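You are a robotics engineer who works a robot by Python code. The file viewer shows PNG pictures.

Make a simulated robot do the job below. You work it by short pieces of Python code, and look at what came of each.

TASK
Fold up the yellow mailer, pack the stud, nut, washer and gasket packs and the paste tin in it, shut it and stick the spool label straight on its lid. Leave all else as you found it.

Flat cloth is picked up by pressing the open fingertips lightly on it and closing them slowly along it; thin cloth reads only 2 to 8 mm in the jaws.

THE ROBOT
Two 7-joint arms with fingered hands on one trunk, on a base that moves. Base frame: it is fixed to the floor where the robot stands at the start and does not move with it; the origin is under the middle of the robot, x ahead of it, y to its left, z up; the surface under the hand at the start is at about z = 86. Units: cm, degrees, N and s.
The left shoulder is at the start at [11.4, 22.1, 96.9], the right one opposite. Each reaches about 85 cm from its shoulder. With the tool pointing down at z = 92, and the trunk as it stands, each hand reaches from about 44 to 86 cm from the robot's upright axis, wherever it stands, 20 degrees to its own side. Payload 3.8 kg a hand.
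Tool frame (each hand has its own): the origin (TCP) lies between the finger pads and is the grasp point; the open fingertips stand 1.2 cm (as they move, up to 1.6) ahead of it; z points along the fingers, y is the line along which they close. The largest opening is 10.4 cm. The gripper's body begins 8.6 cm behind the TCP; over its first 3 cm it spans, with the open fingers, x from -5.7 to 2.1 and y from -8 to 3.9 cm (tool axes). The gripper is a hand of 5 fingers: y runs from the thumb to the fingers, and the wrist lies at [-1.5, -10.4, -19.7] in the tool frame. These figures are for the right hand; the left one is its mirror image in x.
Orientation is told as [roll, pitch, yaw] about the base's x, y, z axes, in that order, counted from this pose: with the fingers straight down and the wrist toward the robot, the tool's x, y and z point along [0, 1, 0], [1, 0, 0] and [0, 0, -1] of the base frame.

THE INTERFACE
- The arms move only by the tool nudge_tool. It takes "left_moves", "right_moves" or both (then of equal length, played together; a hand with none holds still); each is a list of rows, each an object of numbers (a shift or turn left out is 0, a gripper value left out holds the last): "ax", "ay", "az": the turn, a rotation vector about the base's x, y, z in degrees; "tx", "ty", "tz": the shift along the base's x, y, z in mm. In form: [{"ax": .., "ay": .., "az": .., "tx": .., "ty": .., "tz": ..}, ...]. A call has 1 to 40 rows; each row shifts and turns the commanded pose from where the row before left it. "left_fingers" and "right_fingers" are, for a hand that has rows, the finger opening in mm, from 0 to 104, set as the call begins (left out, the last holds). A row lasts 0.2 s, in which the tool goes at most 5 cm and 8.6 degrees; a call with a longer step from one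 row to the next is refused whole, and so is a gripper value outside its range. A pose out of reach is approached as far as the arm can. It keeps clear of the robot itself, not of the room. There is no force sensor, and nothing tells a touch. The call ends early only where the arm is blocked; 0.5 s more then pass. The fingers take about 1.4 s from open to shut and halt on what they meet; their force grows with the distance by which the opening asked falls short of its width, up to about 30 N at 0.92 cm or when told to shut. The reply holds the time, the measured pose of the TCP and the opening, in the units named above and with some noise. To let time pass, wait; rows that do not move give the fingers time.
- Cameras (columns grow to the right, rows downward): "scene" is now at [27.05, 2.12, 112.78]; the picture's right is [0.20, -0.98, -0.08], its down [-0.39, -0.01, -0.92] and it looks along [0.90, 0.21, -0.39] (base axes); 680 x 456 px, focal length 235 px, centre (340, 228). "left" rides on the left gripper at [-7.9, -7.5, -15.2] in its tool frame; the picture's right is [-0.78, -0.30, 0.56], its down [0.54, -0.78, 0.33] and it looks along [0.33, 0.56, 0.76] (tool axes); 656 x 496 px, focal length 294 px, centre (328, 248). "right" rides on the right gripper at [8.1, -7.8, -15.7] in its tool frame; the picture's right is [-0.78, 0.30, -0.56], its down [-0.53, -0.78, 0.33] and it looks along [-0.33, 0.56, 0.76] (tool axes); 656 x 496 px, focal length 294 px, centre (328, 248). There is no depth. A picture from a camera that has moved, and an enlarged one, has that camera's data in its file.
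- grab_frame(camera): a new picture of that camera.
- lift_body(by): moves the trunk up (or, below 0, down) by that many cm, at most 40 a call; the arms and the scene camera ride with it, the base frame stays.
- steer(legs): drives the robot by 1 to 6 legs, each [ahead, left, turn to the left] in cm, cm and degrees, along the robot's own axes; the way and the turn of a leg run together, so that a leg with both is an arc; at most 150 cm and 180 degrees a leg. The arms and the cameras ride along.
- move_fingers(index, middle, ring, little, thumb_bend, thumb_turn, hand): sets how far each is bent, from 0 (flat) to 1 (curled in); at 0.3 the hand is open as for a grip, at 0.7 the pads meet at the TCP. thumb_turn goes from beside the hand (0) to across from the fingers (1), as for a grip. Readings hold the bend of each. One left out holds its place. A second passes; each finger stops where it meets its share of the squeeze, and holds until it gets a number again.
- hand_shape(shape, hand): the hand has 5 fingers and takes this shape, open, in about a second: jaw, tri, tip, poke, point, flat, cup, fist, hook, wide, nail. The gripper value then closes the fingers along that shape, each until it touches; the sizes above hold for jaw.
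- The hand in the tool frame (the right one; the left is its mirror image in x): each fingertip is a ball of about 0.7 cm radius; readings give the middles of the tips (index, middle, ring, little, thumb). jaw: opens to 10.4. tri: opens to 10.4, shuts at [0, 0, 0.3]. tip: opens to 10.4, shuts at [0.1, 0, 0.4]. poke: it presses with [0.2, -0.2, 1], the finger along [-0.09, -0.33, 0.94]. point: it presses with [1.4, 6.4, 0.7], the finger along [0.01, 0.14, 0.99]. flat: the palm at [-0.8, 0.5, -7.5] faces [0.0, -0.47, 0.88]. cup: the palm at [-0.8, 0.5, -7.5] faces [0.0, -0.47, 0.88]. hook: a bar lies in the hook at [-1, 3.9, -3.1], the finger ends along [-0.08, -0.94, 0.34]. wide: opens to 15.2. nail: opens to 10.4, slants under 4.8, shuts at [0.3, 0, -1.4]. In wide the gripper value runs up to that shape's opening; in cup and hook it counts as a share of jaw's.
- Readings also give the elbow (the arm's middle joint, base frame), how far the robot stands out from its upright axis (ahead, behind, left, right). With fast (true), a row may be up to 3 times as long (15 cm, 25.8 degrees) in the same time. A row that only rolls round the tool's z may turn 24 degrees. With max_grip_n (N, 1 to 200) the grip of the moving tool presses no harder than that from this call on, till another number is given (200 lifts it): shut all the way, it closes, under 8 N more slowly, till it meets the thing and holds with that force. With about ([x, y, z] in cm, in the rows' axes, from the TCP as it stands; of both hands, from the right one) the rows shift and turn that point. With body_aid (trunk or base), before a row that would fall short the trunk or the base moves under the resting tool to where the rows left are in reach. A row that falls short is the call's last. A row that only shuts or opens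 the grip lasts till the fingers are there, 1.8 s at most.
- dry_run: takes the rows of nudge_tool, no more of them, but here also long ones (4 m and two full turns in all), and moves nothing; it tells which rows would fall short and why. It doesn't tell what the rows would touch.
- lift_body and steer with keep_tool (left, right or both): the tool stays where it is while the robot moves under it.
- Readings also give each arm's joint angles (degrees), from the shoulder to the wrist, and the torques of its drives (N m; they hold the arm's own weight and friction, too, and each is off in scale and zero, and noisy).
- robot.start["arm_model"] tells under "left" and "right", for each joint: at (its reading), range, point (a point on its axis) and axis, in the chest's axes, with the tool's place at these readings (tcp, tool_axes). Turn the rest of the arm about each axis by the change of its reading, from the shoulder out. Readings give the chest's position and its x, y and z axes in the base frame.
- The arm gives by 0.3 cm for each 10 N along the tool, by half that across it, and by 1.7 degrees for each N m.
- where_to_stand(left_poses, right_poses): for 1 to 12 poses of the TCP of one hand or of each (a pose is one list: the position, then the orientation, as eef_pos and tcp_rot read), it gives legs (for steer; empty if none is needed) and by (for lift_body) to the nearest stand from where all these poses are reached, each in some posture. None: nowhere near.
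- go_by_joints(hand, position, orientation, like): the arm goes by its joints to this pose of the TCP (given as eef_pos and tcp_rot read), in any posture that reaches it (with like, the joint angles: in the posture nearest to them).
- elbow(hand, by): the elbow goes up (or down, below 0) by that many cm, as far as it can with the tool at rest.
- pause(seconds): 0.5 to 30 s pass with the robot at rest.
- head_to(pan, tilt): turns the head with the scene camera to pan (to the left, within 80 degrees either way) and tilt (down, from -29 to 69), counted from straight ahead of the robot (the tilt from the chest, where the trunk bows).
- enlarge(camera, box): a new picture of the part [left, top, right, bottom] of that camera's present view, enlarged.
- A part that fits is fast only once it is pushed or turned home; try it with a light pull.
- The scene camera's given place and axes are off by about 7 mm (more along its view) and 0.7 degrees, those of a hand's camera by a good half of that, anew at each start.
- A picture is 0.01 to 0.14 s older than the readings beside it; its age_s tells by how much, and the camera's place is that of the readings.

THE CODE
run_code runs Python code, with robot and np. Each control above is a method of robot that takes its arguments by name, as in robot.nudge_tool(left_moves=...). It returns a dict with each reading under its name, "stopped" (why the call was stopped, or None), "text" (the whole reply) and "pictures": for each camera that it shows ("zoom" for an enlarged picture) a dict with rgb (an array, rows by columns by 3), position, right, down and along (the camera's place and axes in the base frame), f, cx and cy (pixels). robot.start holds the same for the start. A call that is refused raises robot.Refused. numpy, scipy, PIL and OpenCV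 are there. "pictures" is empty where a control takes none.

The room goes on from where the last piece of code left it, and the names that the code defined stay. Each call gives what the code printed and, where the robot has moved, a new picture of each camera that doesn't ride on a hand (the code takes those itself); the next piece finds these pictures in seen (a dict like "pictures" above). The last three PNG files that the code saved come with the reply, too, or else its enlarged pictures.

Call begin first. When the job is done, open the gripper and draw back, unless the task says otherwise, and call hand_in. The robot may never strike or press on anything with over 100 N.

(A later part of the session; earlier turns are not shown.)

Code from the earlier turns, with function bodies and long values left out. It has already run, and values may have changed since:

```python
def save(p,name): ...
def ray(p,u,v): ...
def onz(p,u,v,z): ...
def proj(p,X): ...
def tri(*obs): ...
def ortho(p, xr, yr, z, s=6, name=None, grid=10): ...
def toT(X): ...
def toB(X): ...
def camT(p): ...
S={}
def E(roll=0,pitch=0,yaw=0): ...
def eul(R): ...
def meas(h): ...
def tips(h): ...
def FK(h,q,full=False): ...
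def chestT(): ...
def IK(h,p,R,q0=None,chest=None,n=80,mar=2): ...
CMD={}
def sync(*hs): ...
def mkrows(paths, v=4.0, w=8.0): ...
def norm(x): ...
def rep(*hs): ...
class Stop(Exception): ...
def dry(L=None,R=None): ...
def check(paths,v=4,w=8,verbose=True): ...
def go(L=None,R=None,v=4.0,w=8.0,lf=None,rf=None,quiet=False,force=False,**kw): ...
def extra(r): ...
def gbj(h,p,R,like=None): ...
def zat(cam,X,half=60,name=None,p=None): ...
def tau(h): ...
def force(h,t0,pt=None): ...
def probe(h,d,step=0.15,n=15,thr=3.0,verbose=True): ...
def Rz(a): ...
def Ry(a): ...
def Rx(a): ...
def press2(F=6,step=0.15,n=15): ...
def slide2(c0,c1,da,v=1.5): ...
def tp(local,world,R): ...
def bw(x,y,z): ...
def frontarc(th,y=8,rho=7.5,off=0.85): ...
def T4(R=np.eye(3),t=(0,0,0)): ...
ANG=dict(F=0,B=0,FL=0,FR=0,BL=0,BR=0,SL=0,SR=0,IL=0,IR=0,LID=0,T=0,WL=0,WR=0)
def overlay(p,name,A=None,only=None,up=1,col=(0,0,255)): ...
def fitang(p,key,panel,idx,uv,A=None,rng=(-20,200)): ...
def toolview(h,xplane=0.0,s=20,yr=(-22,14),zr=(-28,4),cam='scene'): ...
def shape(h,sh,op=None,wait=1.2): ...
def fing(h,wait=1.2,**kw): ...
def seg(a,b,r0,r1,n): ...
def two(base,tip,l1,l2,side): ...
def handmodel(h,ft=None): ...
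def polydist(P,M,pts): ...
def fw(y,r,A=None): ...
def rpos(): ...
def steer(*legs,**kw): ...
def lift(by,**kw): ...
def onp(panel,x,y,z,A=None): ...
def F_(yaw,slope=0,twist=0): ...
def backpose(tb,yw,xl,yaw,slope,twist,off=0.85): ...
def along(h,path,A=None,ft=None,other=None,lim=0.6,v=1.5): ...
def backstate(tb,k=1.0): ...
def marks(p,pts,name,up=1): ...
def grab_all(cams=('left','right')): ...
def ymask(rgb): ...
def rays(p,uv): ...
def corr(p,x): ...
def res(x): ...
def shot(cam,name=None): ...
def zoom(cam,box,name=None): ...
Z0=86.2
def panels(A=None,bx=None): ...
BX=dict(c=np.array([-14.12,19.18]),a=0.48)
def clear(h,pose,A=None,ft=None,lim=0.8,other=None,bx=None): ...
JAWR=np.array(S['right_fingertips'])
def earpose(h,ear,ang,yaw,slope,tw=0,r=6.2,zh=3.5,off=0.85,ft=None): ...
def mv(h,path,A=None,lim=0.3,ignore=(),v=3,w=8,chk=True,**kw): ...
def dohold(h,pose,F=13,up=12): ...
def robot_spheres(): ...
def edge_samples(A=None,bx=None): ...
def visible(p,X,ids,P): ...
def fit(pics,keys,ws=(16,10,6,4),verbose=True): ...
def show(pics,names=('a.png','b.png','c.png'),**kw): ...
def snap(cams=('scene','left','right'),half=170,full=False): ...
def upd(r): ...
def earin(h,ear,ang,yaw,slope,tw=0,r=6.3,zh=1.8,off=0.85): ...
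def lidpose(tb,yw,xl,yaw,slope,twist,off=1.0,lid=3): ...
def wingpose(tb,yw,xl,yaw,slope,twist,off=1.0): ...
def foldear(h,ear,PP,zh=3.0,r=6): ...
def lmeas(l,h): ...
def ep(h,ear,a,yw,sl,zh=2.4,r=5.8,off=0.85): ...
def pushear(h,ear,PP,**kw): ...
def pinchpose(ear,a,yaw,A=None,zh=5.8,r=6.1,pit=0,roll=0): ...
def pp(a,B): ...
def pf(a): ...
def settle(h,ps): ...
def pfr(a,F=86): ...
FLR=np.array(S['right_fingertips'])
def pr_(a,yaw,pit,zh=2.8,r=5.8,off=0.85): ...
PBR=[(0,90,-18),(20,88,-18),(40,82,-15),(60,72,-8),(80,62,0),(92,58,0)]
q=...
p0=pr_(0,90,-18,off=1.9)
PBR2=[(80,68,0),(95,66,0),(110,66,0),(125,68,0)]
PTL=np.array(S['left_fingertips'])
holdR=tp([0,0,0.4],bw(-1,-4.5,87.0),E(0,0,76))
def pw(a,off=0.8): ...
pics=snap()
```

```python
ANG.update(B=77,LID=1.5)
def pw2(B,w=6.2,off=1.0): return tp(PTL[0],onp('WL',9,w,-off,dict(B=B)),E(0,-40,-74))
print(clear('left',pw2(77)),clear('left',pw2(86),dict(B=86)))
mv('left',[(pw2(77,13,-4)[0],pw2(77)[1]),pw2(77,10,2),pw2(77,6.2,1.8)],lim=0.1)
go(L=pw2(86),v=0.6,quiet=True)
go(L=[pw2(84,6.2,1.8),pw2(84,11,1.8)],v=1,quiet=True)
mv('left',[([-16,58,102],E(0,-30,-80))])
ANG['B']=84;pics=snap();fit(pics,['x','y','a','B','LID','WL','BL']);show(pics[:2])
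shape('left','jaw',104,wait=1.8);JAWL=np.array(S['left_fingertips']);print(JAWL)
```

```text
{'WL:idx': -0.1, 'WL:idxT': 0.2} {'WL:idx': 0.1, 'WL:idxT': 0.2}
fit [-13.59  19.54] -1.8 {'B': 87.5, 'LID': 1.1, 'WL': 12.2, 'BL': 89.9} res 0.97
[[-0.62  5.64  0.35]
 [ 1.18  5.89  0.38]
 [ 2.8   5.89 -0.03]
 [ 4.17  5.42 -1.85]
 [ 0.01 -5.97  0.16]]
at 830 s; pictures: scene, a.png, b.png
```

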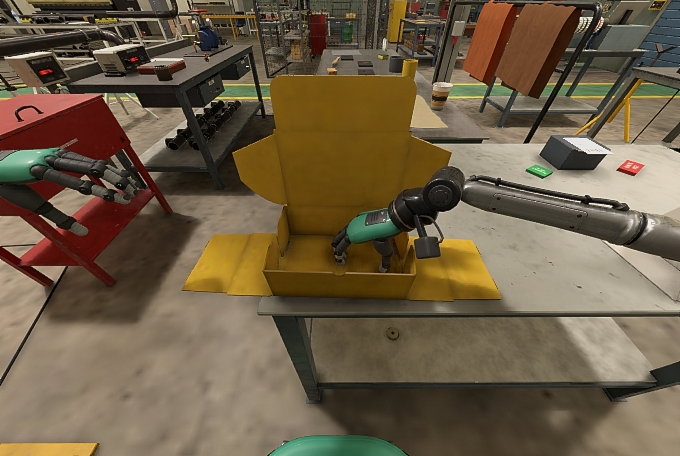

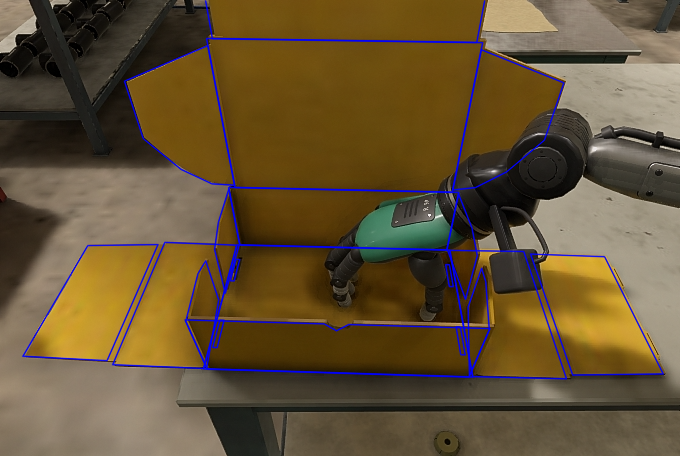

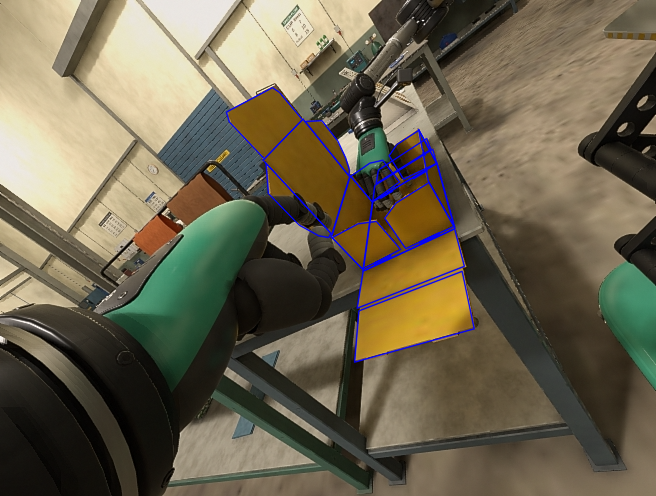

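```python
ANG['WL']=14
def pw3(B,off=0.8): return tp(JAWL[1],onp('WL',9,6.3,off,dict(B=B)),E(0,-35,-20))
print(clear('left',pw3(87.5)),clear('left',pw3(83),dict(B=83)))
mv('left',[pw3(87.5,5),pw3(87.5,1.6)],lim=0.1);settle('left',pw3(87.5,1.6))
go(L=pw3(84),v=0.4,quiet=True);go(L=pw3(84,4),v=1,quiet=True)
mv('left',[([-16,52,104],E(0,-10,-80))])
ANG['B']=84;pics=snap();fit(pics,['x','y','a','B','LID','WL','BL','FL','F']);show(pics[:2])
Pw=panels()['WL'][1];print((Pw-np.r_[BX['c'],Z0])@Rz(BX['a']))
def sidepose(k,sg,io,r,pit,yaw=87,off=1.0,x=-0.3,ft=None,j=None):
    s=1 if k=='L' else -1;h='left' if s>0 else 'right';ft=np.array(S[h+'_fingertips']) if ft is None else ft
    A={'S'+k:sg,'I'+k:io}
    if j is not None:A['J'+k]=j
    return tp(ft[1],onp('I'+k,x,s*r,-off,A),E(0,pit,-s*yaw+BX['a'])),A
q=None
for sg,io,r,pit,off in[(0,0,6,-62,1.6),(5,8,5.5,-62,1.1),(25,18,5,-52,1),(45,20,5,-42,1),(65,20,5,-30,1),(85,20,5,-20,1),(90,45,5,-15,1),(90,70,5,-12,1),(90,90,5,-15,1)]:
    ps,A=sidepose('L',sg,io,r,pit,off=off);q,e=IK('left',*ps,q);print(sg,io,ps[0],q.round(0),round(e,2),clear('left',ps,A,other=CMD['right'],lim=0.5))
```

```text
{'WL:ringT': -0.6, 'WL:midT': -0.1, 'WL:ring': 0.1, 'WL:mid': 0.5} {'WL:ringT': -0.6, 'WL:midT': -0.1, 'WL:ring': 0.1, 'WL:mid': 0.5}
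DRY: left hand would fall short: row 7, 8 (row 7: joint 4 at its end (1 is at the shoulder); short by 1.2 cm and 4.0 degrees; the last pose is in reach with the trunk moved by 5.0 cm; with body_aid the robot looks for a place from which the rows are in reach)
left fingertips at the last pose, as now bent (base frame): [[53.2, 103.0, 103.7], [53.7, 104.6, 103.8], [53.9, 106.3, 104.1], [53.0, 108.1, 105.3], [44.0, 105.9, 97.1]]
Traceback (most recent call last):
  File "code96", line 5, in <module>
    mv('left',[pw3(87.5,5),pw3(87.5,1.6)],lim=0.1);settle('left',pw3(87.5,1.6))
    ~~^^^^^^^^^^^^^^^^^^^^^^^^^^^^^^^^^^^^^^^^^^^^
  File "code61", line 9, in mv
    return go(**{h[0].upper():path},v=v,w=w,**kw)
  File "code13", line 27, in go
    print('DRY:',d['text']);raise Stop()
                            ^^^^^^^^^^^^
Stop
at 832 s; pictures: scene
```

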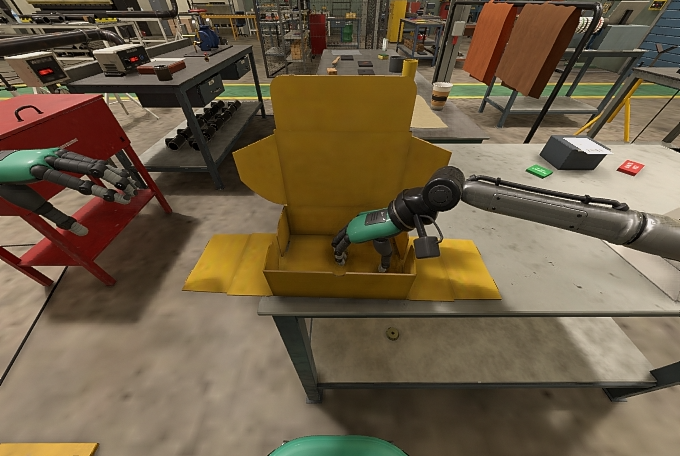

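```python
def pw3(B,off=0.8): return tp(JAWL[2],onp('WL',9,6.6,off,dict(B=B)),E(0,-25,-45))
print(clear('left',pw3(87.5)),clear('left',pw3(83),dict(B=83)))
mv('left',[pw3(87.5,4.5),pw3(87.5,1.6)],lim=0.1);settle('left',pw3(87.5,1.6))
go(L=pw3(84),v=0.4,quiet=True);go(L=pw3(84,4),v=1,quiet=True)
mv('left',[([-16,52,104],E(0,-10,-80))])
ANG['B']=84;pics=snap();fit(pics,['x','y','a','B','LID','WL','BL','FL','F']);show(pics[:2])
Pw=panels()['WL'][1];print((Pw-np.r_[BX['c'],Z0])@Rz(BX['a']))
def sidepose(k,sg,io,r,pit,yaw=87,off=1.0,x=-0.3,ft=None,j=None):
    s=1 if k=='L' else -1;h='left' if s>0 else 'right';ft=np.array(S[h+'_fingertips']) if ft is None else ft
    A={'S'+k:sg,'I'+k:io}
    if j is not None:A['J'+k]=j
    return tp(ft[1],onp('I'+k,x,s*r,-off,A),E(0,pit,-s*yaw+BX['a'])),A
q=None
for sg,io,r,pit,off in[(0,0,6,-62,1.6),(5,8,5.5,-62,1.1),(25,18,5,-52,1),(45,20,5,-42,1),(65,20,5,-30,1),(85,20,5,-20,1),(90,45,5,-15,1),(90,70,5,-12,1),(90,90,5,-15,1)]:
    ps,A=sidepose('L',sg,io,r,pit,off=off);q,e=IK('left',*ps,q);print(sg,io,ps[0],q.round(0),round(e,2),clear('left',ps,A,other=CMD['right'],lim=0.5))
```

```text
{'WL:litT': -0.1, 'WL:ringT': -0.0, 'WL:ring': 0.2, 'WL:lit': 0.3} {'WL:ringT': -0.1, 'WL:litT': 0.0, 'WL:ring': 0.3, 'WL:lit': 0.4}
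fit [-13.56  19.48] -1.59 {'B': 83.8, 'LID': 1.8, 'WL': 11.7, 'BL': 89.5, 'FL': 87.6, 'F': 87.9} res 0.55
[[ 9.2  11.7   8.8 ]
 [ 8.77 13.95  9.33]
 [ 8.39 16.6  11.57]
 [ 8.16 19.19 15.5 ]
 [ 8.6  19.19 21.28]
 [10.35 11.7  23.75]]
0 0 [-14.34  50.7   79.58] [-64. 137.  -6.  64.  58.  98.  20.] 13.34 {'IL:mid': -0.3, 'IL:ring': -0.2, 'IL:litT': -0.1, 'IL:lit': -0.1, 'IL:idx': 0.1}
5 8 [-14.35  50.26  82.21] [-64. 138.  -6.  65.  58. 101.  22.] 10.73 {'IL:mid': -0.4, 'IL:lit': -0.2, 'IL:litT': -0.1, 'IL:ring': -0.1, 'IL:idx': 0.1, 'IL:ringT': 0.2, 'IL:midT': 0.3, 'IL:idxT': 0.5}
25 18 [-14.43  48.93  88.54] [-64. 139.  -0.  70.  51. 101.  33.] 0.41 {'IL:midT': 0.1, 'IL:mid': 0.2, 'IL:ringT': 0.2, 'IL:idxT': 0.3, 'IL:ring': 0.5}
45 20 [-14.54  46.4   93.38] [-45. 143.  -8.  84.  48.  90.  36.] 0.0 {'IL:midT': 0.1, 'IL:idxT': 0.3, 'IL:ringT': 0.3, 'IL:mid': 0.4}
65 20 [-14.67  42.78  97.04] [-30. 145.  -6.  96.  39.  74.  46.] 0.0 {'IL:midT': 0.2, 'IL:idxT': 0.3, 'IL:ringT': 0.4}
85 20 [-14.82  38.24  99.  ] [-22. 145.   2. 104.  28.  60.  60.] 0.03 {'IL:midT': 0.2, 'IL:idxT': 0.3, 'IL:ringT': 0.5}
90 45 [-14.92  34.9   98.63] [-23. 145.  10. 107.  22.  51.  68.] 0.01 {'IL:midT': 0.2, 'IL:idxT': 0.2}
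90 70 [-14.97  33.29  97.27] [-25. 145.  14. 108.  17.  46.  73.] 0.0 {'IL:midT': 0.2, 'IL:idxT': 0.2}
90 90 [-14.99  32.5   95.24] [-30. 142.  16. 108.  18.  44.  70.] 0.0 {'IL:idxT': 0.1, 'IL:midT': 0.2}
at 842 s; pictures: scene, a.png, b.png
```

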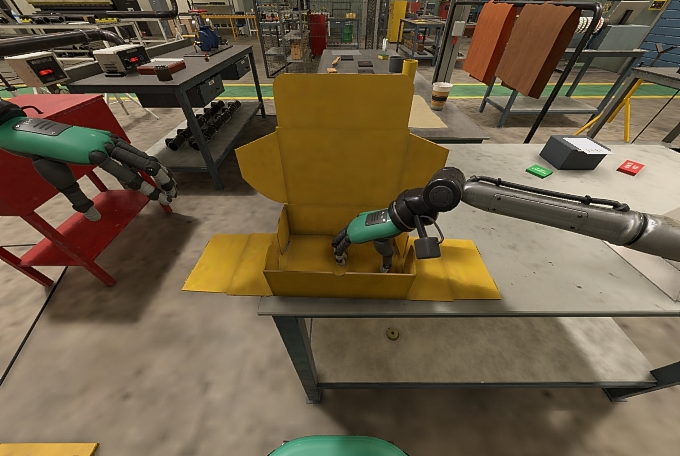

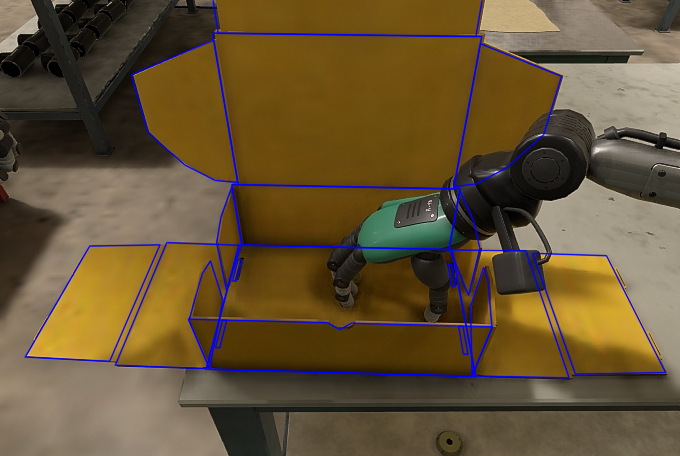

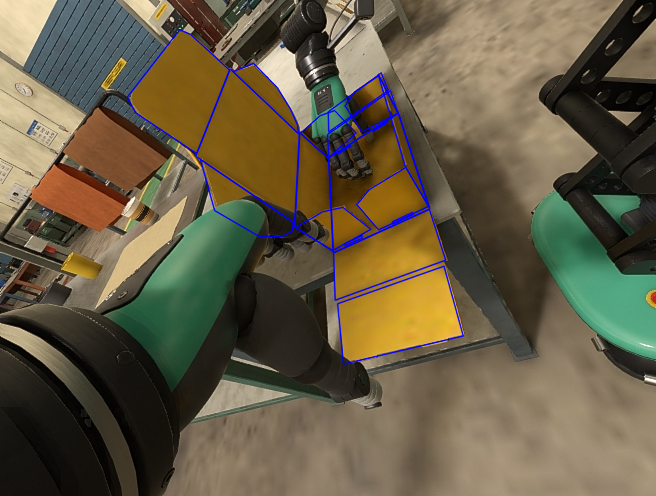

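```python
PS=[(5,8,5.5,-60,66,1.2),(25,18,5.3,-52,74,1),(45,20,5,-42,82,1),(65,20,5,-30,87,1),(85,20,5,-20,87,1),(90,45,5,-15,87,1),(90,70,5,-12,87,1),(90,90,5,-15,87,1)]
a0=sidepose('L',0,0,11.5,-60,62,2.4)[0];a1=sidepose('L',0,0,6,-60,62,2.4)[0]
app=[(a0[0]+[0,0,8],a0[1]),a0,a1]
full=app+[sidepose('L',sg,io,r,pit,yw,off)[0] for sg,io,r,pit,yw,off in PS]
print(check({'left':full}));dry(L=full)
mv('left',app,v=2.5,lim=0.2)
def runside(k,PP,v=1.2):
    for sg,io,r,pit,yw,off in PP:
        ps,A=sidepose(k,sg,io,r,pit,yw,off,ft=JAWL if k=='L' else JAWR);go(**{k:ps},v=v,w=5,quiet=True)
    ANG.update(A)
runside('L',PS[:4])
pics=snap();fit(pics,['x','y','a','SL','IL','B']);show(pics)
```

```text
True
every row is in reach
left fingertips at the last pose, as now bent (base frame): [[46.3, 94.0, 96.3], [48.0, 94.1, 96.4], [49.7, 94.4, 96.7], [51.1, 95.3, 98.5], [45.5, 105.3, 93.5]]
CLEARANCE 22 {'IL:mid': (0.1, 21)}
Traceback (most recent call last):
  File "code98", line 7, in <module>
    mv('left',app,v=2.5,lim=0.2)
    ~~^^^^^^^^^^^^^^^^^^^^^^^^^^
  File "code61", line 7, in mv
    if wst: print('CLEARANCE',n,wst);raise Stop()
                                     ^^^^^^^^^^^^
Stop
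at 844 s; pictures: scene
```

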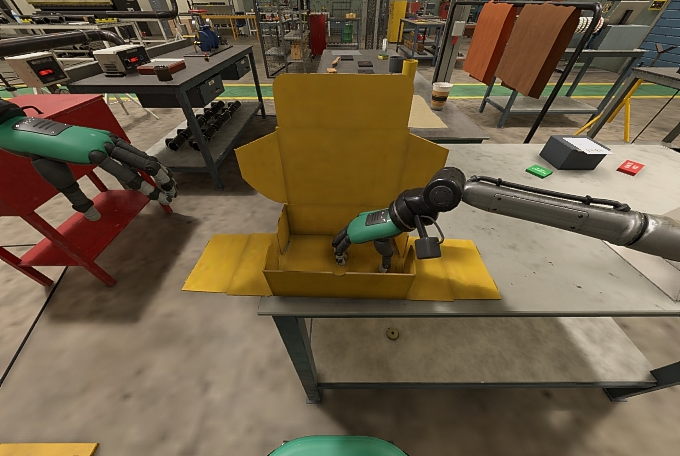

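```python
mv('left',app,v=2.5,lim=0.0)
def runside(k,PP,v=1.2):
    for sg,io,r,pit,yw,off in PP:
        ps,A=sidepose(k,sg,io,r,pit,yw,off,ft=JAWL if k=='L' else JAWR);go(**{k:ps},v=v,w=5,quiet=True)
    ANG.update(A)
runside('L',PS[:4])
pics=snap();fit(pics,['x','y','a','SL','IL','B']);show(pics)
```

```text
fit [-13.62  19.49] -1.72 {'SL': 69.6, 'IL': 11.5, 'B': 83.7} res 0.77
at 856 s; pictures: scene, a.png, b.png, c.png
```

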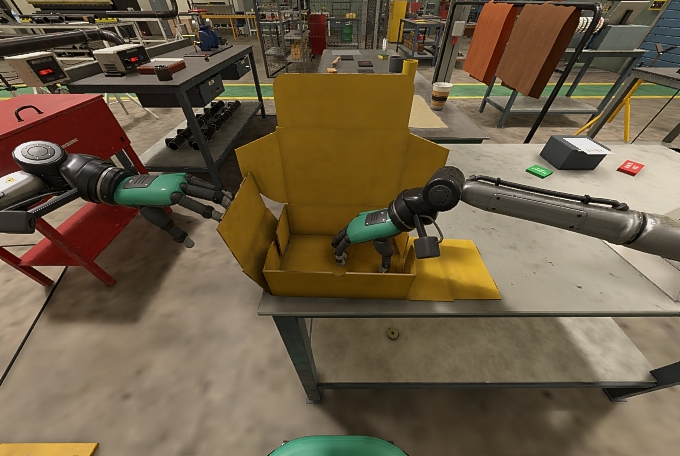

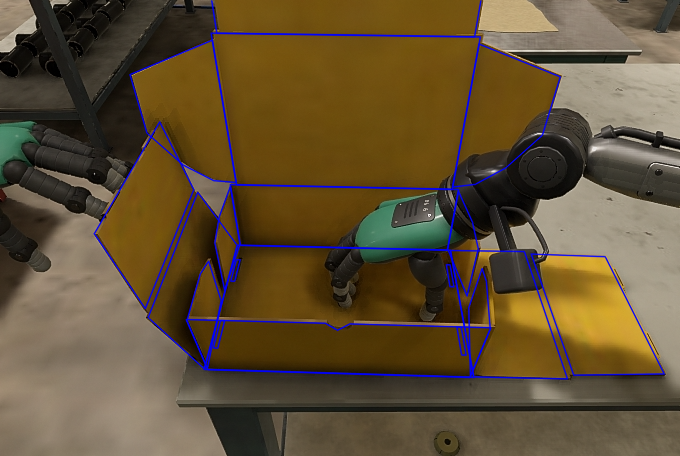

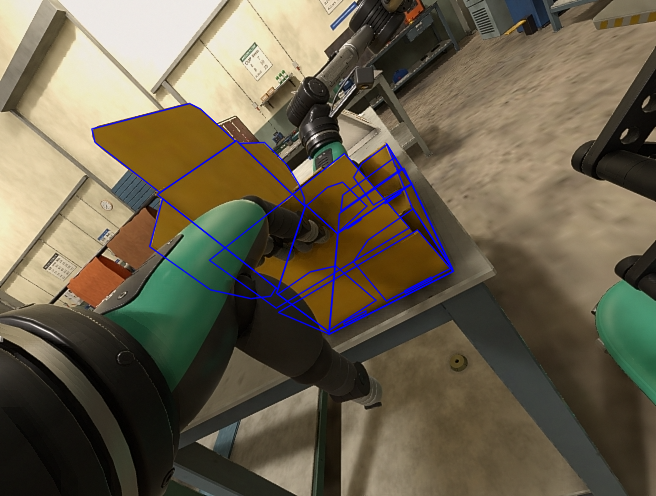

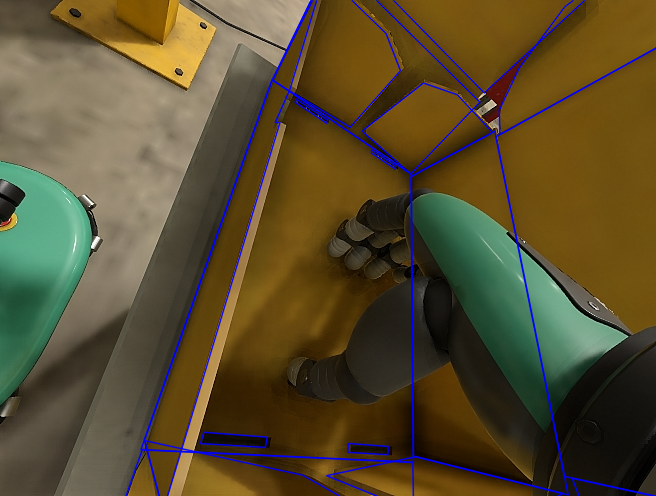

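```python
runside('L',PS[4:6]);pics=snap();fit(pics,['x','y','a','SL','IL','B','FL','BL']);show(pics[:1],['c.png'])
runside('L',PS[6:7]);pics=snap();fit(pics,['x','y','a','SL','IL','B','FL','BL']);show(pics[:1],['a.png'])
zat('scene',bw(-6,12,95),45,'b.png');
```

```text
fit [-13.62  19.47] -1.76 {'SL': 91.8, 'IL': 41.9, 'B': 83.5, 'FL': 85.9, 'BL': 89.3} res 0.87
fit [-13.59  19.51] -1.72 {'SL': 92.1, 'IL': 66.3, 'B': 83.8, 'FL': 91.5, 'BL': 91.0} res 0.63
at 866 s; pictures: scene, c.png, a.png, b.png
```

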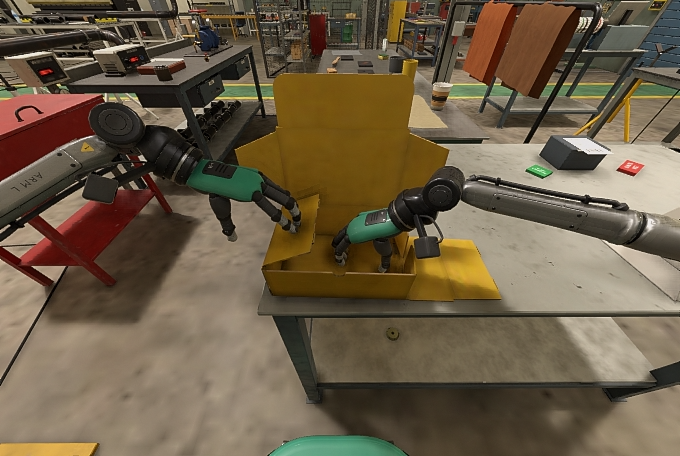

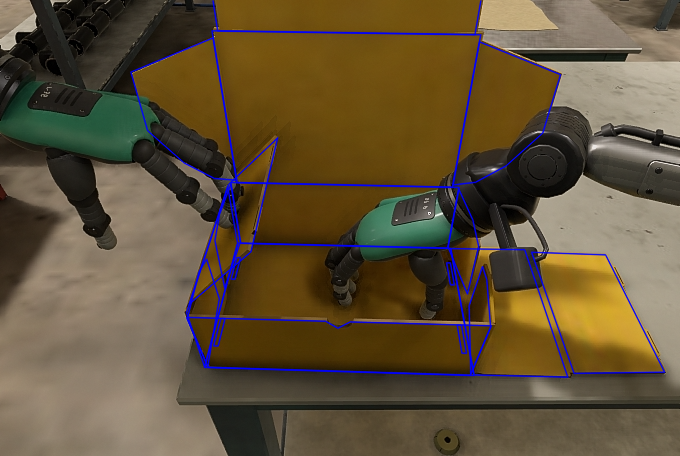

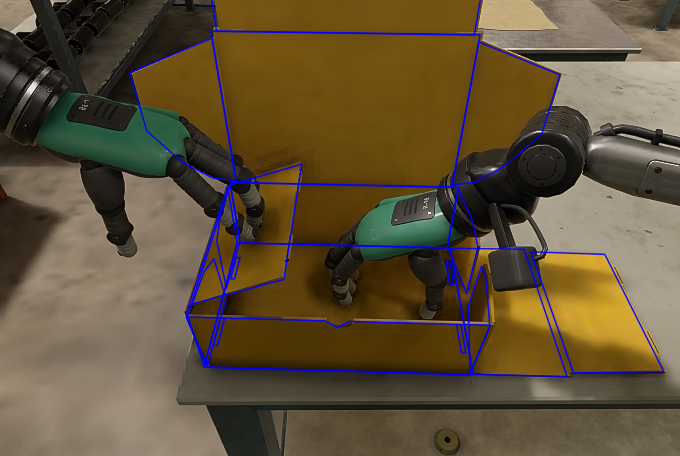

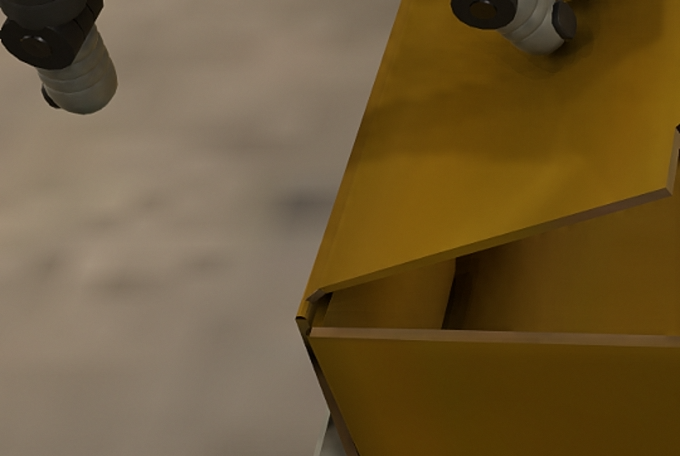

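```python
def jawtips(h,op):
    ft=(JAWL if h=='left' else JAWR).copy();y=op/20+0.7
    ft[:3,1]=y;ft[3,1]=y+0.1;ft[3,2]=-1.3;ft[4,1]=-y-.05;return ft
def rollpose(k,io,r,zt,j=None,sg=91,yaw=87,x=-0.3,gap=0.0,off=1.0):
    s=1 if k=='L' else -1;h='left' if s>0 else 'right';A={'S'+k:sg,'I'+k:io}
    if j is not None:A['J'+k]=j
    f=onp('I'+k,x,s*r,-off,A);t=onp('S'+k,x,s*zt,-1.0-gap,A)
    d=(f-t)@Rz(BX['a']);L=np.hypot(d[1],d[2]);pit=-np.degrees(np.arctan2(d[2],abs(d[1])));op=(L-1.45)*10
    ft=jawtips(h,op);return tp(ft[1],f,E(0,pit,-s*yaw+BX['a'])),A,op,ft,pit
def loc(X): return (np.asarray(X)-np.r_[BX['c'],Z0])@Rz(BX['a'])
for io,r,zt in[(85,5,7),(100,5,7),(120,5.2,6.3),(140,5.4,5.3),(160,5.6,4),(172,5.8,3.3),(180,5.8,3)]:
    ps,A,op,ft,pit=rollpose('L',io,r,zt);print(io,round(op),round(pit),IK('left',*ps)[1]<0.1,clear('left',ps,A,ft,other=CMD['right'],lim=0.4))
go(L=(None,None),max_grip_n=12,quiet=True)
for op,io,pit in[(92,72,-15),(80,75,-19),(68,78,-23)]:
    ps,A=sidepose('L',91,io,5,pit,ft=jawtips('left',op));go(L=ps,lf=op,v=1,quiet=True)
    print(op,S['left_opening'],np.array(S['left_fingertips'])[:,1],loc(tips('left')[[1,4]]).ravel())
ANG.update(A);pics=snap();fit(pics,['SL','IL']);show(pics[:1])
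```

```text
85 59 -29 True {'SL:thT': 0.2, 'IL:midT': 0.2, 'IL:idxT': 0.2}
100 56 -18 True {'SL:thT': 0.2, 'IL:midT': 0.2, 'IL:idxT': 0.2}
120 52 -8 True {'SL:thT': 0.1, 'IL:midT': 0.2, 'IL:idxT': 0.2}
140 44 0 True {'SL:thT': 0.1, 'IL:midT': 0.2, 'IL:idxT': 0.2, 'IL:ringT': 0.3}
160 31 2 True {'SL:thT': 0.1, 'IL:midT': 0.2, 'IL:idxT': 0.2, 'IL:ringT': 0.2}
172 20 4 True {'SL:thT': 0.1, 'IL:ringT': 0.1, 'IL:midT': 0.2, 'IL:idxT': 0.2}
180 13 3 True {'SL:thT': 0.1, 'IL:ringT': 0.1, 'IL:midT': 0.2, 'IL:idxT': 0.2, 'IL:litT': 0.2, 'FL:midT': 0.4, 'BL:ringT': 0.4}
92 9.3 [ 4.96  5.46  5.38  5.28 -5.22] [-0.4   7.48 11.84 -2.01 17.74  9.15]
80 8.08 [ 4.96  4.82  4.79  4.82 -4.67] [-0.5   7.28 11.51 -2.13 16.2   8.49]
68 6.68 [ 4.07  4.19  4.26  4.1  -3.75] [-0.55  7.3  11.19 -1.95 14.62  8.25]
fit [-13.59  19.51] -1.72 {'SL': 91.8, 'IL': 76.3} res 0.51
at 870 s; pictures: scene, a.png
```

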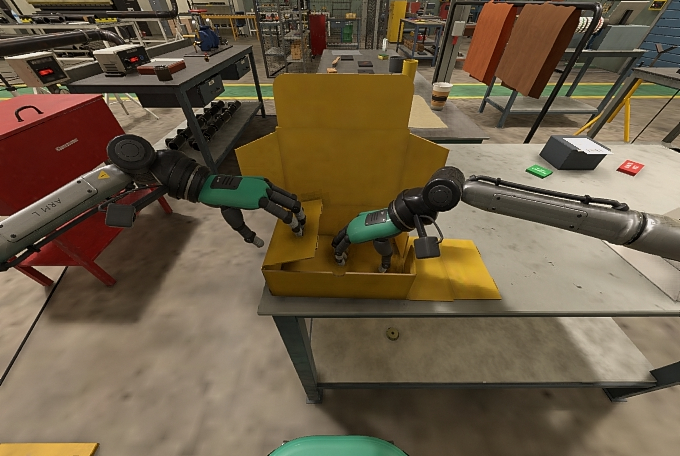

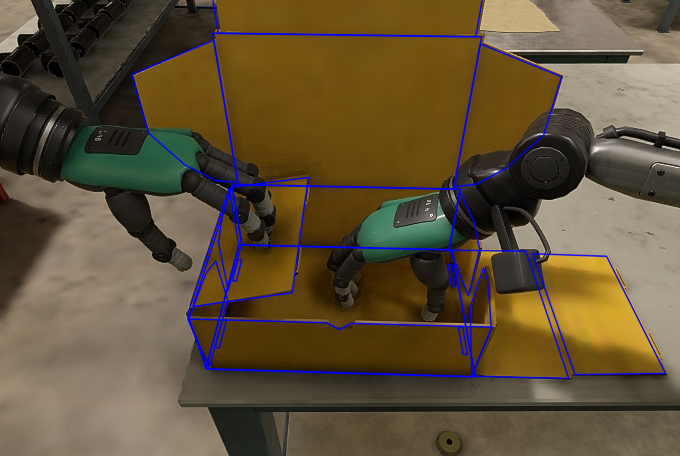

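```python
OPN={'left':68,'right':70}
def runroll(k,PP,**kw):
    h='left' if k=='L' else 'right'
    for io,r,zt in PP:
        ps,A,op,ft,pit=rollpose(k,io,r,zt,**kw);a={k:ps}
        if abs(op-OPN[h])>=3.2: OPN[h]=float(np.clip(op,0,104));a[h[0]+'f']=OPN[h]
        go(**a,v=0.7,w=4,quiet=True)
        print(io,round(op),S[h+'_opening'],np.array(S[h+'_fingertips'])[:,1],loc(tips(h)[[1,4]]).ravel())
    ANG.update(A)
runroll('L',[(86,5,7.2),(102,5,7),(120,5.2,6.3),(132,5.3,5.7),(143,5.4,5.2)])
pics=snap();fit(pics,['x','y','a','SL','IL']);show(pics[:1]);zat('scene',bw(-6,12,93),45,'b.png');show(pics[2:],['c.png'])
```

```text
86 58 5.76 [ 3.64  3.42  3.68  3.47 -3.74] [-0.52  7.24 10.32 -1.94 13.61  7.18]
102 55 5.89 [ 3.64  3.57  3.68  3.47 -3.74] [-0.64  6.52  9.22 -2.15 13.49  7.25]
120 52 4.77 [ 2.92  3.22  2.76  2.98 -3.17] [-0.48  7.18  7.55 -1.96 13.44  6.66]
132 48 4.93 [ 3.01  3.29  2.76  2.98 -3.3 ] [-0.52  6.96  6.34 -2.02 13.46  6.02]
143 43 4.19 [ 2.77  2.98  2.68  2.73 -2.82] [-0.65  7.79  5.24 -2.03 13.52  5.35]
fit [-13.63  19.4 ] -1.64 {'SL': 92.0, 'IL': 135.9} res 0.58
at 875 s; pictures: scene, a.png, b.png, c.png
```

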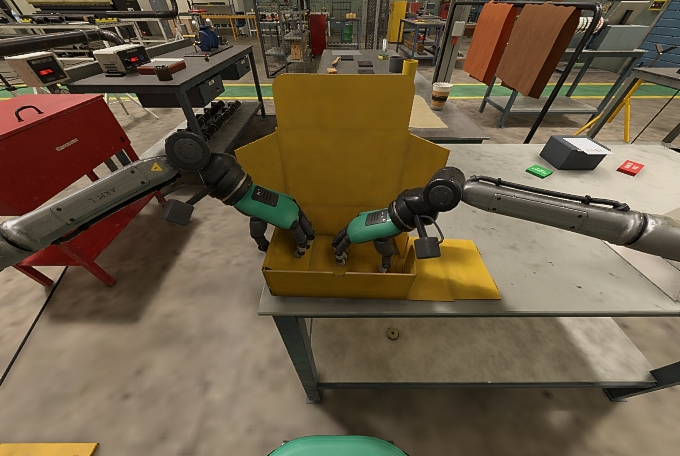

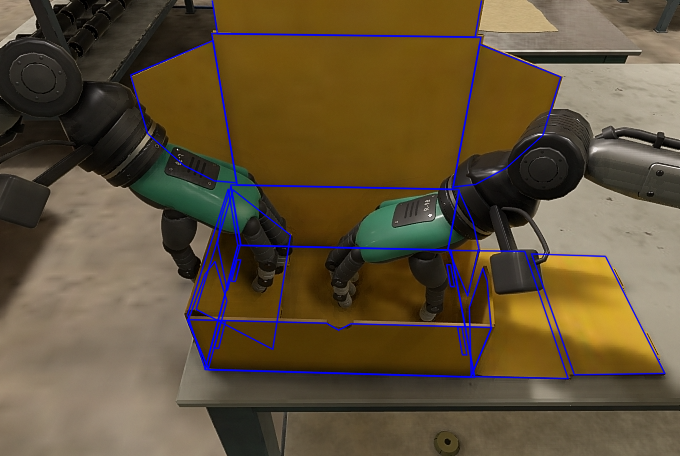

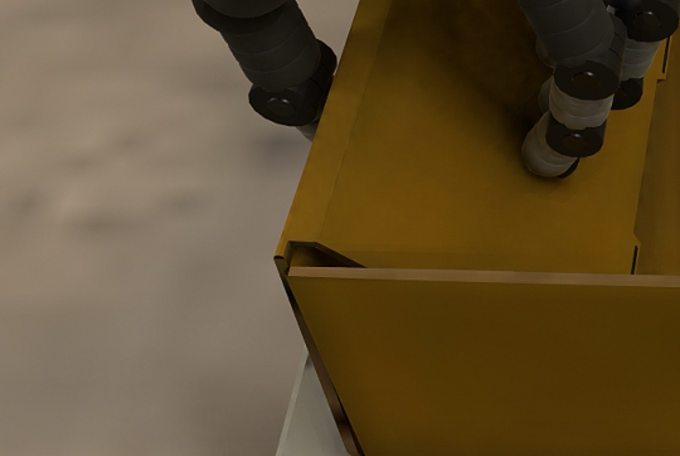

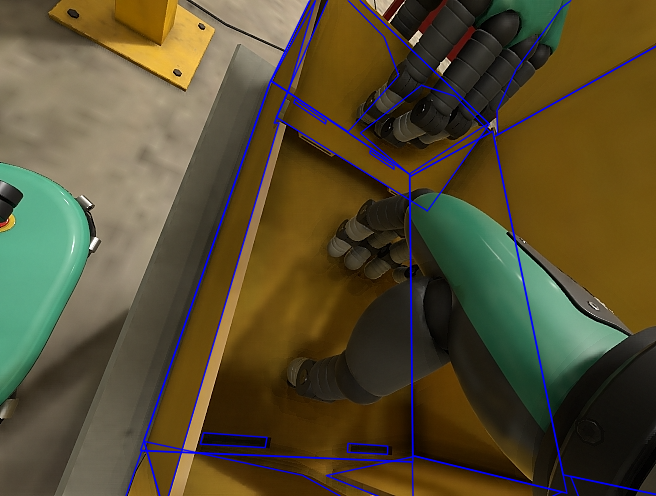

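```python
runroll('L',[(155,5.6,4.4),(166,5.8,3.6),(174,5.8,3.1)],j=90)
zat('right',bw(0,11.5,86.8),85,'a.png')
runroll('L',[(181,5.8,2.9)],j=90)
zat('right',bw(0,11.5,86.8),85,'b.png');zat('scene',bw(-2,12,91),50,'c.png');
```

```text
155 35 3.46 [ 1.89  2.23  2.24  2.16 -2.28] [-0.39  8.97  4.48 -1.7  13.38  5.  ]
166 26 2.86 [ 1.65  1.91  1.93  2.01 -1.91] [-0.44  9.76  3.79 -1.8  13.49  4.08]
174 19 2.62 [ 1.65  1.92  1.76  1.68 -1.68] [-0.39  9.97  3.58 -1.71 13.49  3.87]
181 11 2.55 [ 1.65  1.92  1.76  1.68 -1.58] [-0.43 10.01  3.47 -1.87 13.43  3.67]
at 879 s; pictures: scene, a.png, b.png, c.png
```

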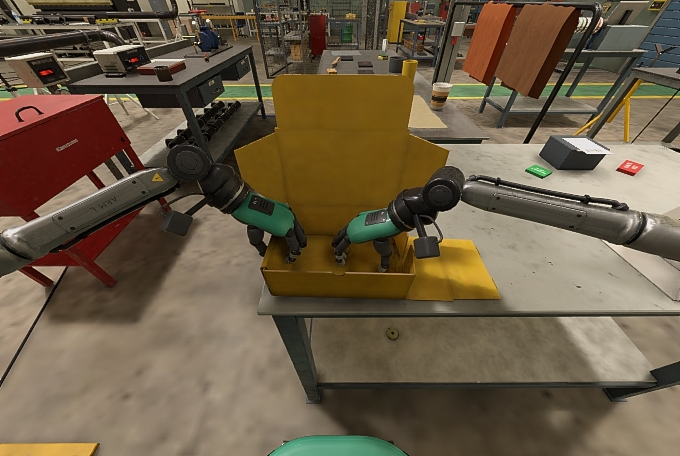

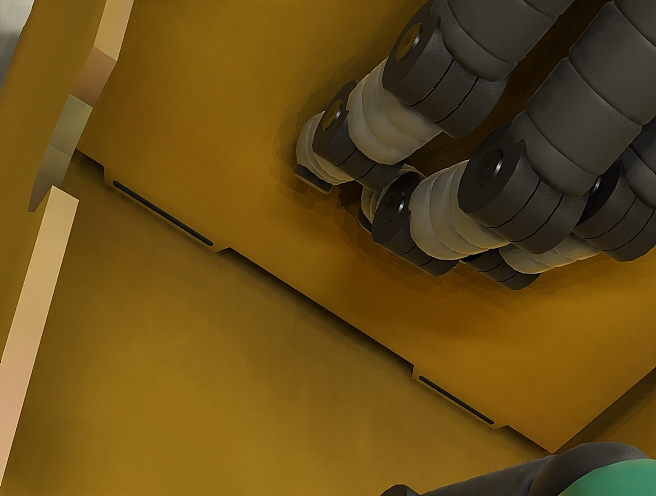

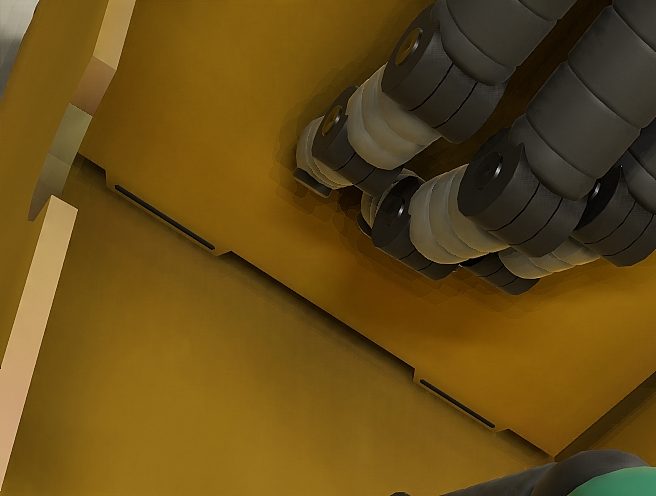

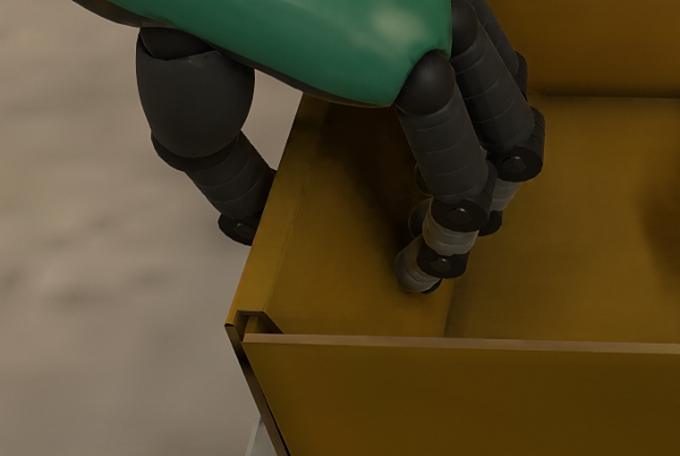

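```python
def st(h): print(S[h+'_opening'],np.array(S[h+'_fingertips'])[:,1],loc(tips(h)[[0,1,2,4]]).round(2).tolist(),meas(h)[0]-CMD[h][0])
go(L=(CMD['left'][0]+[0,-0.1,0.6],None),v=0.3,quiet=True);st('left')
go(L=(None,None),lf=4,max_grip_n=20,quiet=True);upd(robot.pause(seconds=0.8));st('left')
zat('right',bw(0,11.5,86.8),85,'b.png');zat('scene',bw(-2,12,91),50,'c.png');
```

```text
2.51 [ 1.73  1.92  1.76  1.68 -1.58] [[-2.3, 10.24, 3.58], [-0.59, 10.14, 3.58], [0.96, 10.38, 3.87], [-2.02, 13.56, 3.79]] [-0.29 -0.21  0.08]
1.9 [ 1.44  1.63  1.51  1.41 -1.46] [[-2.08, 10.52, 3.64], [-0.58, 10.41, 3.48], [1.17, 10.61, 4.0], [-1.7, 13.44, 3.8]] [-0.18 -0.23  0.04]
at 881 s; pictures: scene, b.png, c.png
```

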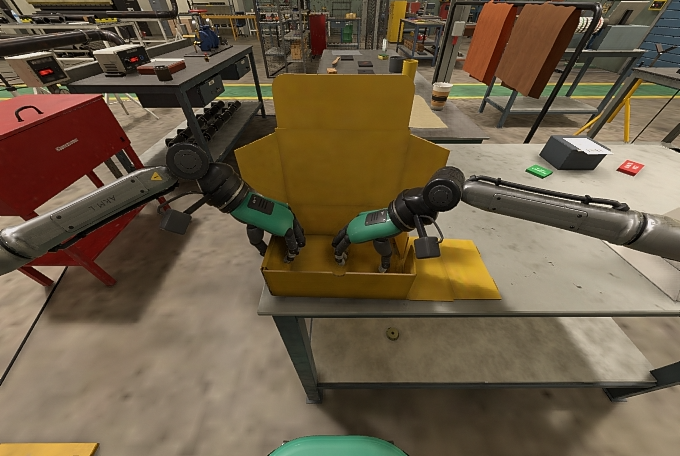

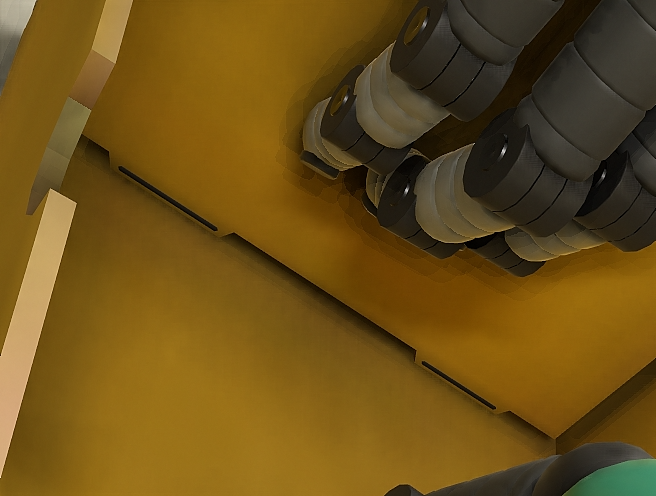

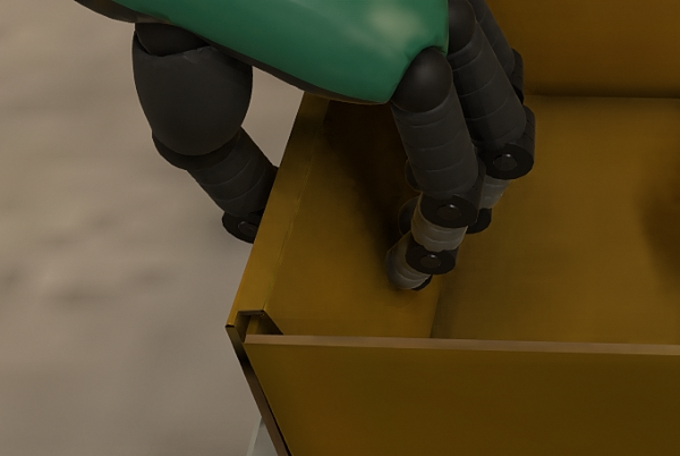

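```python
z=zat('right',bw(0,11.5,86.8),85,'a.png');print(loc(onz(z,168,208,86.35)),loc(onz(z,458,392,86.35)))
go(L=(None,None),lf=0,max_grip_n=30,quiet=True);upd(robot.pause(seconds=1.0));st('left')
z=zat('right',bw(0,11.5,86.8),85,'b.png');zat('scene',bw(-2,12,91),50,'c.png');
```

```text
[-4.08 10.21  0.15] [ 4.59 10.22  0.15]
1.26 [ 0.89  1.08  1.14  1.11 -0.92] [[-2.06, 11.46, 3.69], [-0.73, 11.34, 3.78], [0.87, 11.37, 3.95], [-1.79, 13.29, 3.86]] [-0.29  0.17  0.05]
at 883 s; pictures: scene, a.png, b.png, c.png
```

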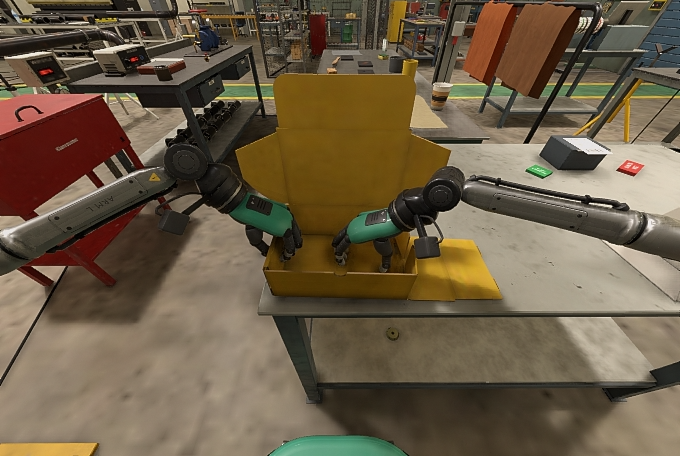

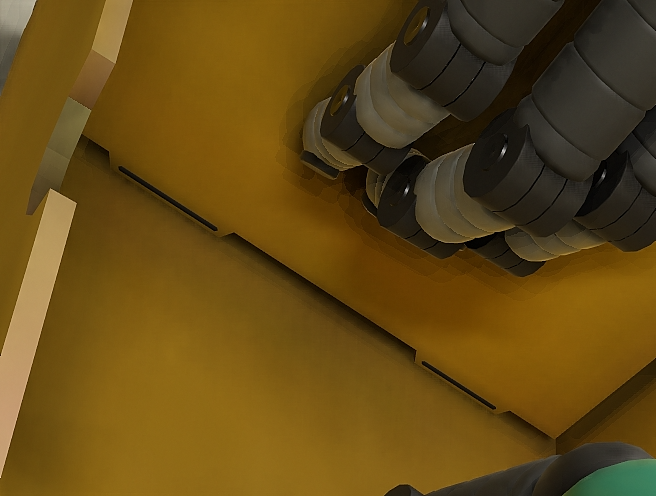

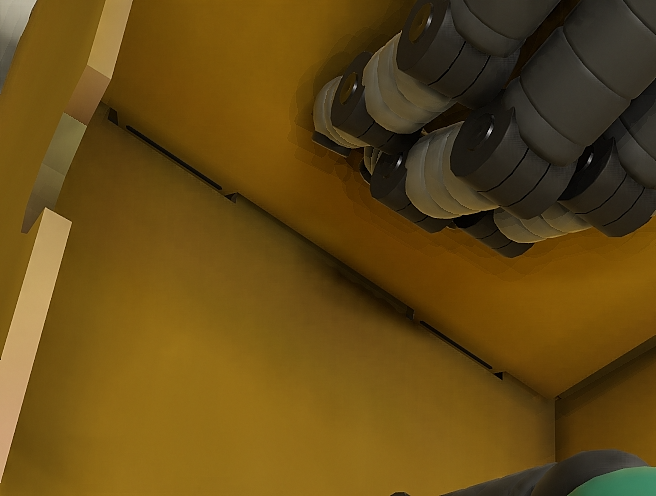

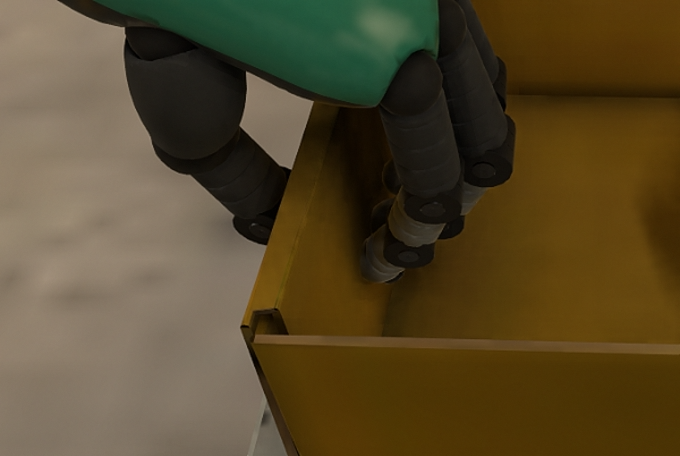

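```python
go(L=(CMD['left'][0]+[0,0.15,0],None),lf=35,max_grip_n=200,quiet=True);upd(robot.pause(seconds=1.0));OPN['left']=35
go(L=[(CMD['left'][0]+[0,0,9],None),([-16,42,106],E(0,0,-80))],v=2,quiet=True)
upd(robot.pause(seconds=2))
ANG.update(SL=90,IL=180,FL=90,BL=90);ANG['JL']=90
z=zat('right',bw(0,11.5,88),120,'b.png');zat('scene',bw(-2,12,91),50,'c.png')
pics=snap();fit(pics,['x','y','a','SL','F','B','LID','FR','BR']);show(pics[:1])
```

```text
fit [-13.55  19.27] -1.61 {'SL': 90.7, 'F': 88.6, 'B': 85.5, 'LID': 0.4, 'FR': 82.9, 'BR': 84.8} res 0.73
at 890 s; pictures: scene, b.png, c.png, a.png
```

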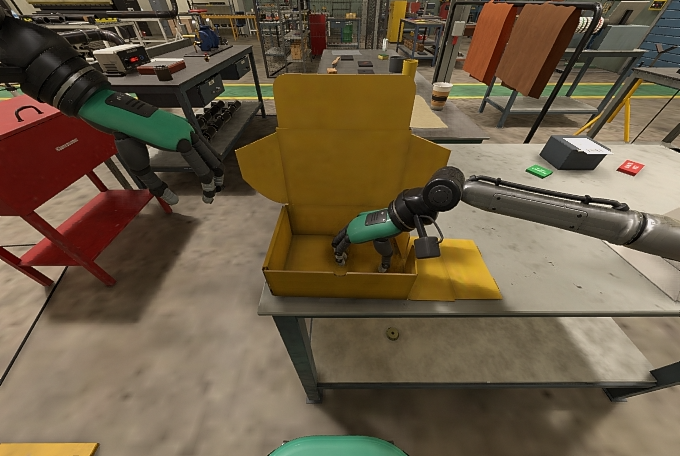

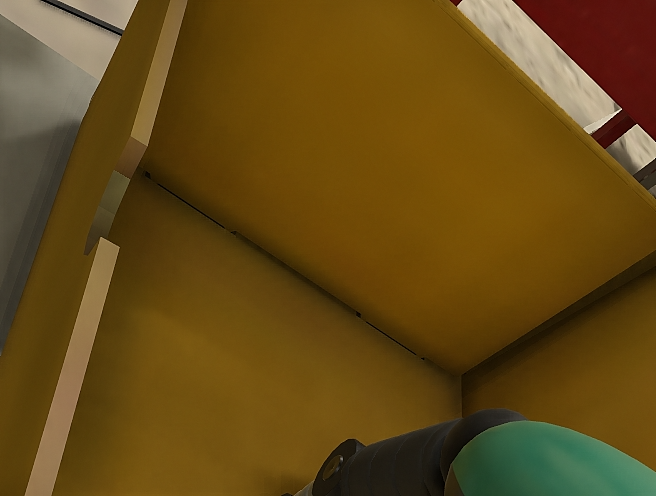

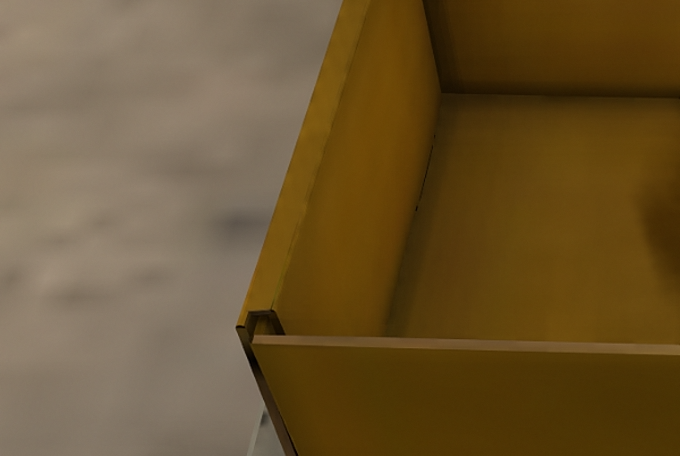

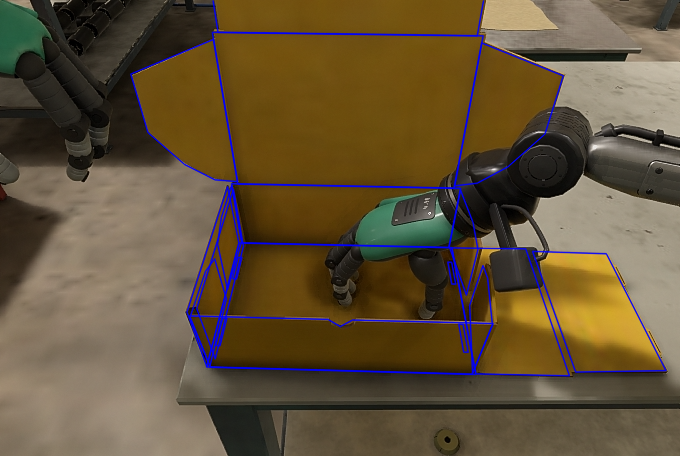

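```python
go(R=[(CMD['right'][0]+[0,0,3],None),(CMD['right'][0]+[-2,0,14],None),([-20,-12,104],E(0,0,60))],v=2.5,quiet=True)
def wallpinch(k,z=5.0,x=-1.0):
    s=1 if k=='L' else -1;return tp([0,0,0.35],bw(x,s*12.4,Z0+z),E(0,0,-s*90+BX['a']))
p0=wallpinch('L');print(clear('left',p0))
mv('left',[(p0[0]+[0,0,8],p0[1]),p0],v=2);settle('left',p0)
go(L=(None,None),lf=0,max_grip_n=15,quiet=True);upd(robot.pause(seconds=0.6));print(S['left_opening'])
def drag(hs,c1,a1,v=0.8,dz=0):
    c0=np.r_[BX['c'],0];c1=np.r_[c1,0.];da=a1-BX['a'];n=max(1,int(abs(da)/8)+1);a={}
    for h in hs:
        p,R=CMD[h];a[h[0].upper()]=[(c0+(c1-c0)*s+Rz(da*s)@(p-c0)+[0,0,dz*s],Rz(da*s)@R) for s in np.arange(1,n+1)/n]
    go(**a,v=v,w=4,quiet=True);BX['c']=c1[:2];BX['a']=a1
drag(['left'],[-19.7,19.3],0)
go(L=(None,None),lf=35,max_grip_n=200,quiet=True);upd(robot.pause(seconds=0.6))
go(L=[(CMD['left'][0]+[0,0,10],None)],v=2,quiet=True)
go(L=(None,None),R=(None,None),lf=70,rf=104,quiet=True)
pics=snap();fit(pics,['x','y','a','F','B','LID','FR','BR','WR','SR']);show(pics[:1]);show(pics[2:],['b.png'])
```

```text
{}
0.42
fit [-19.76  19.22] 0.94 {'F': 95.2, 'B': 85.0, 'LID': -3.5, 'FR': 74.4, 'BR': 92.3, 'WR': -3.1, 'SR': -0.6} res 1.14
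at 907 s; pictures: scene, a.png, b.png
```

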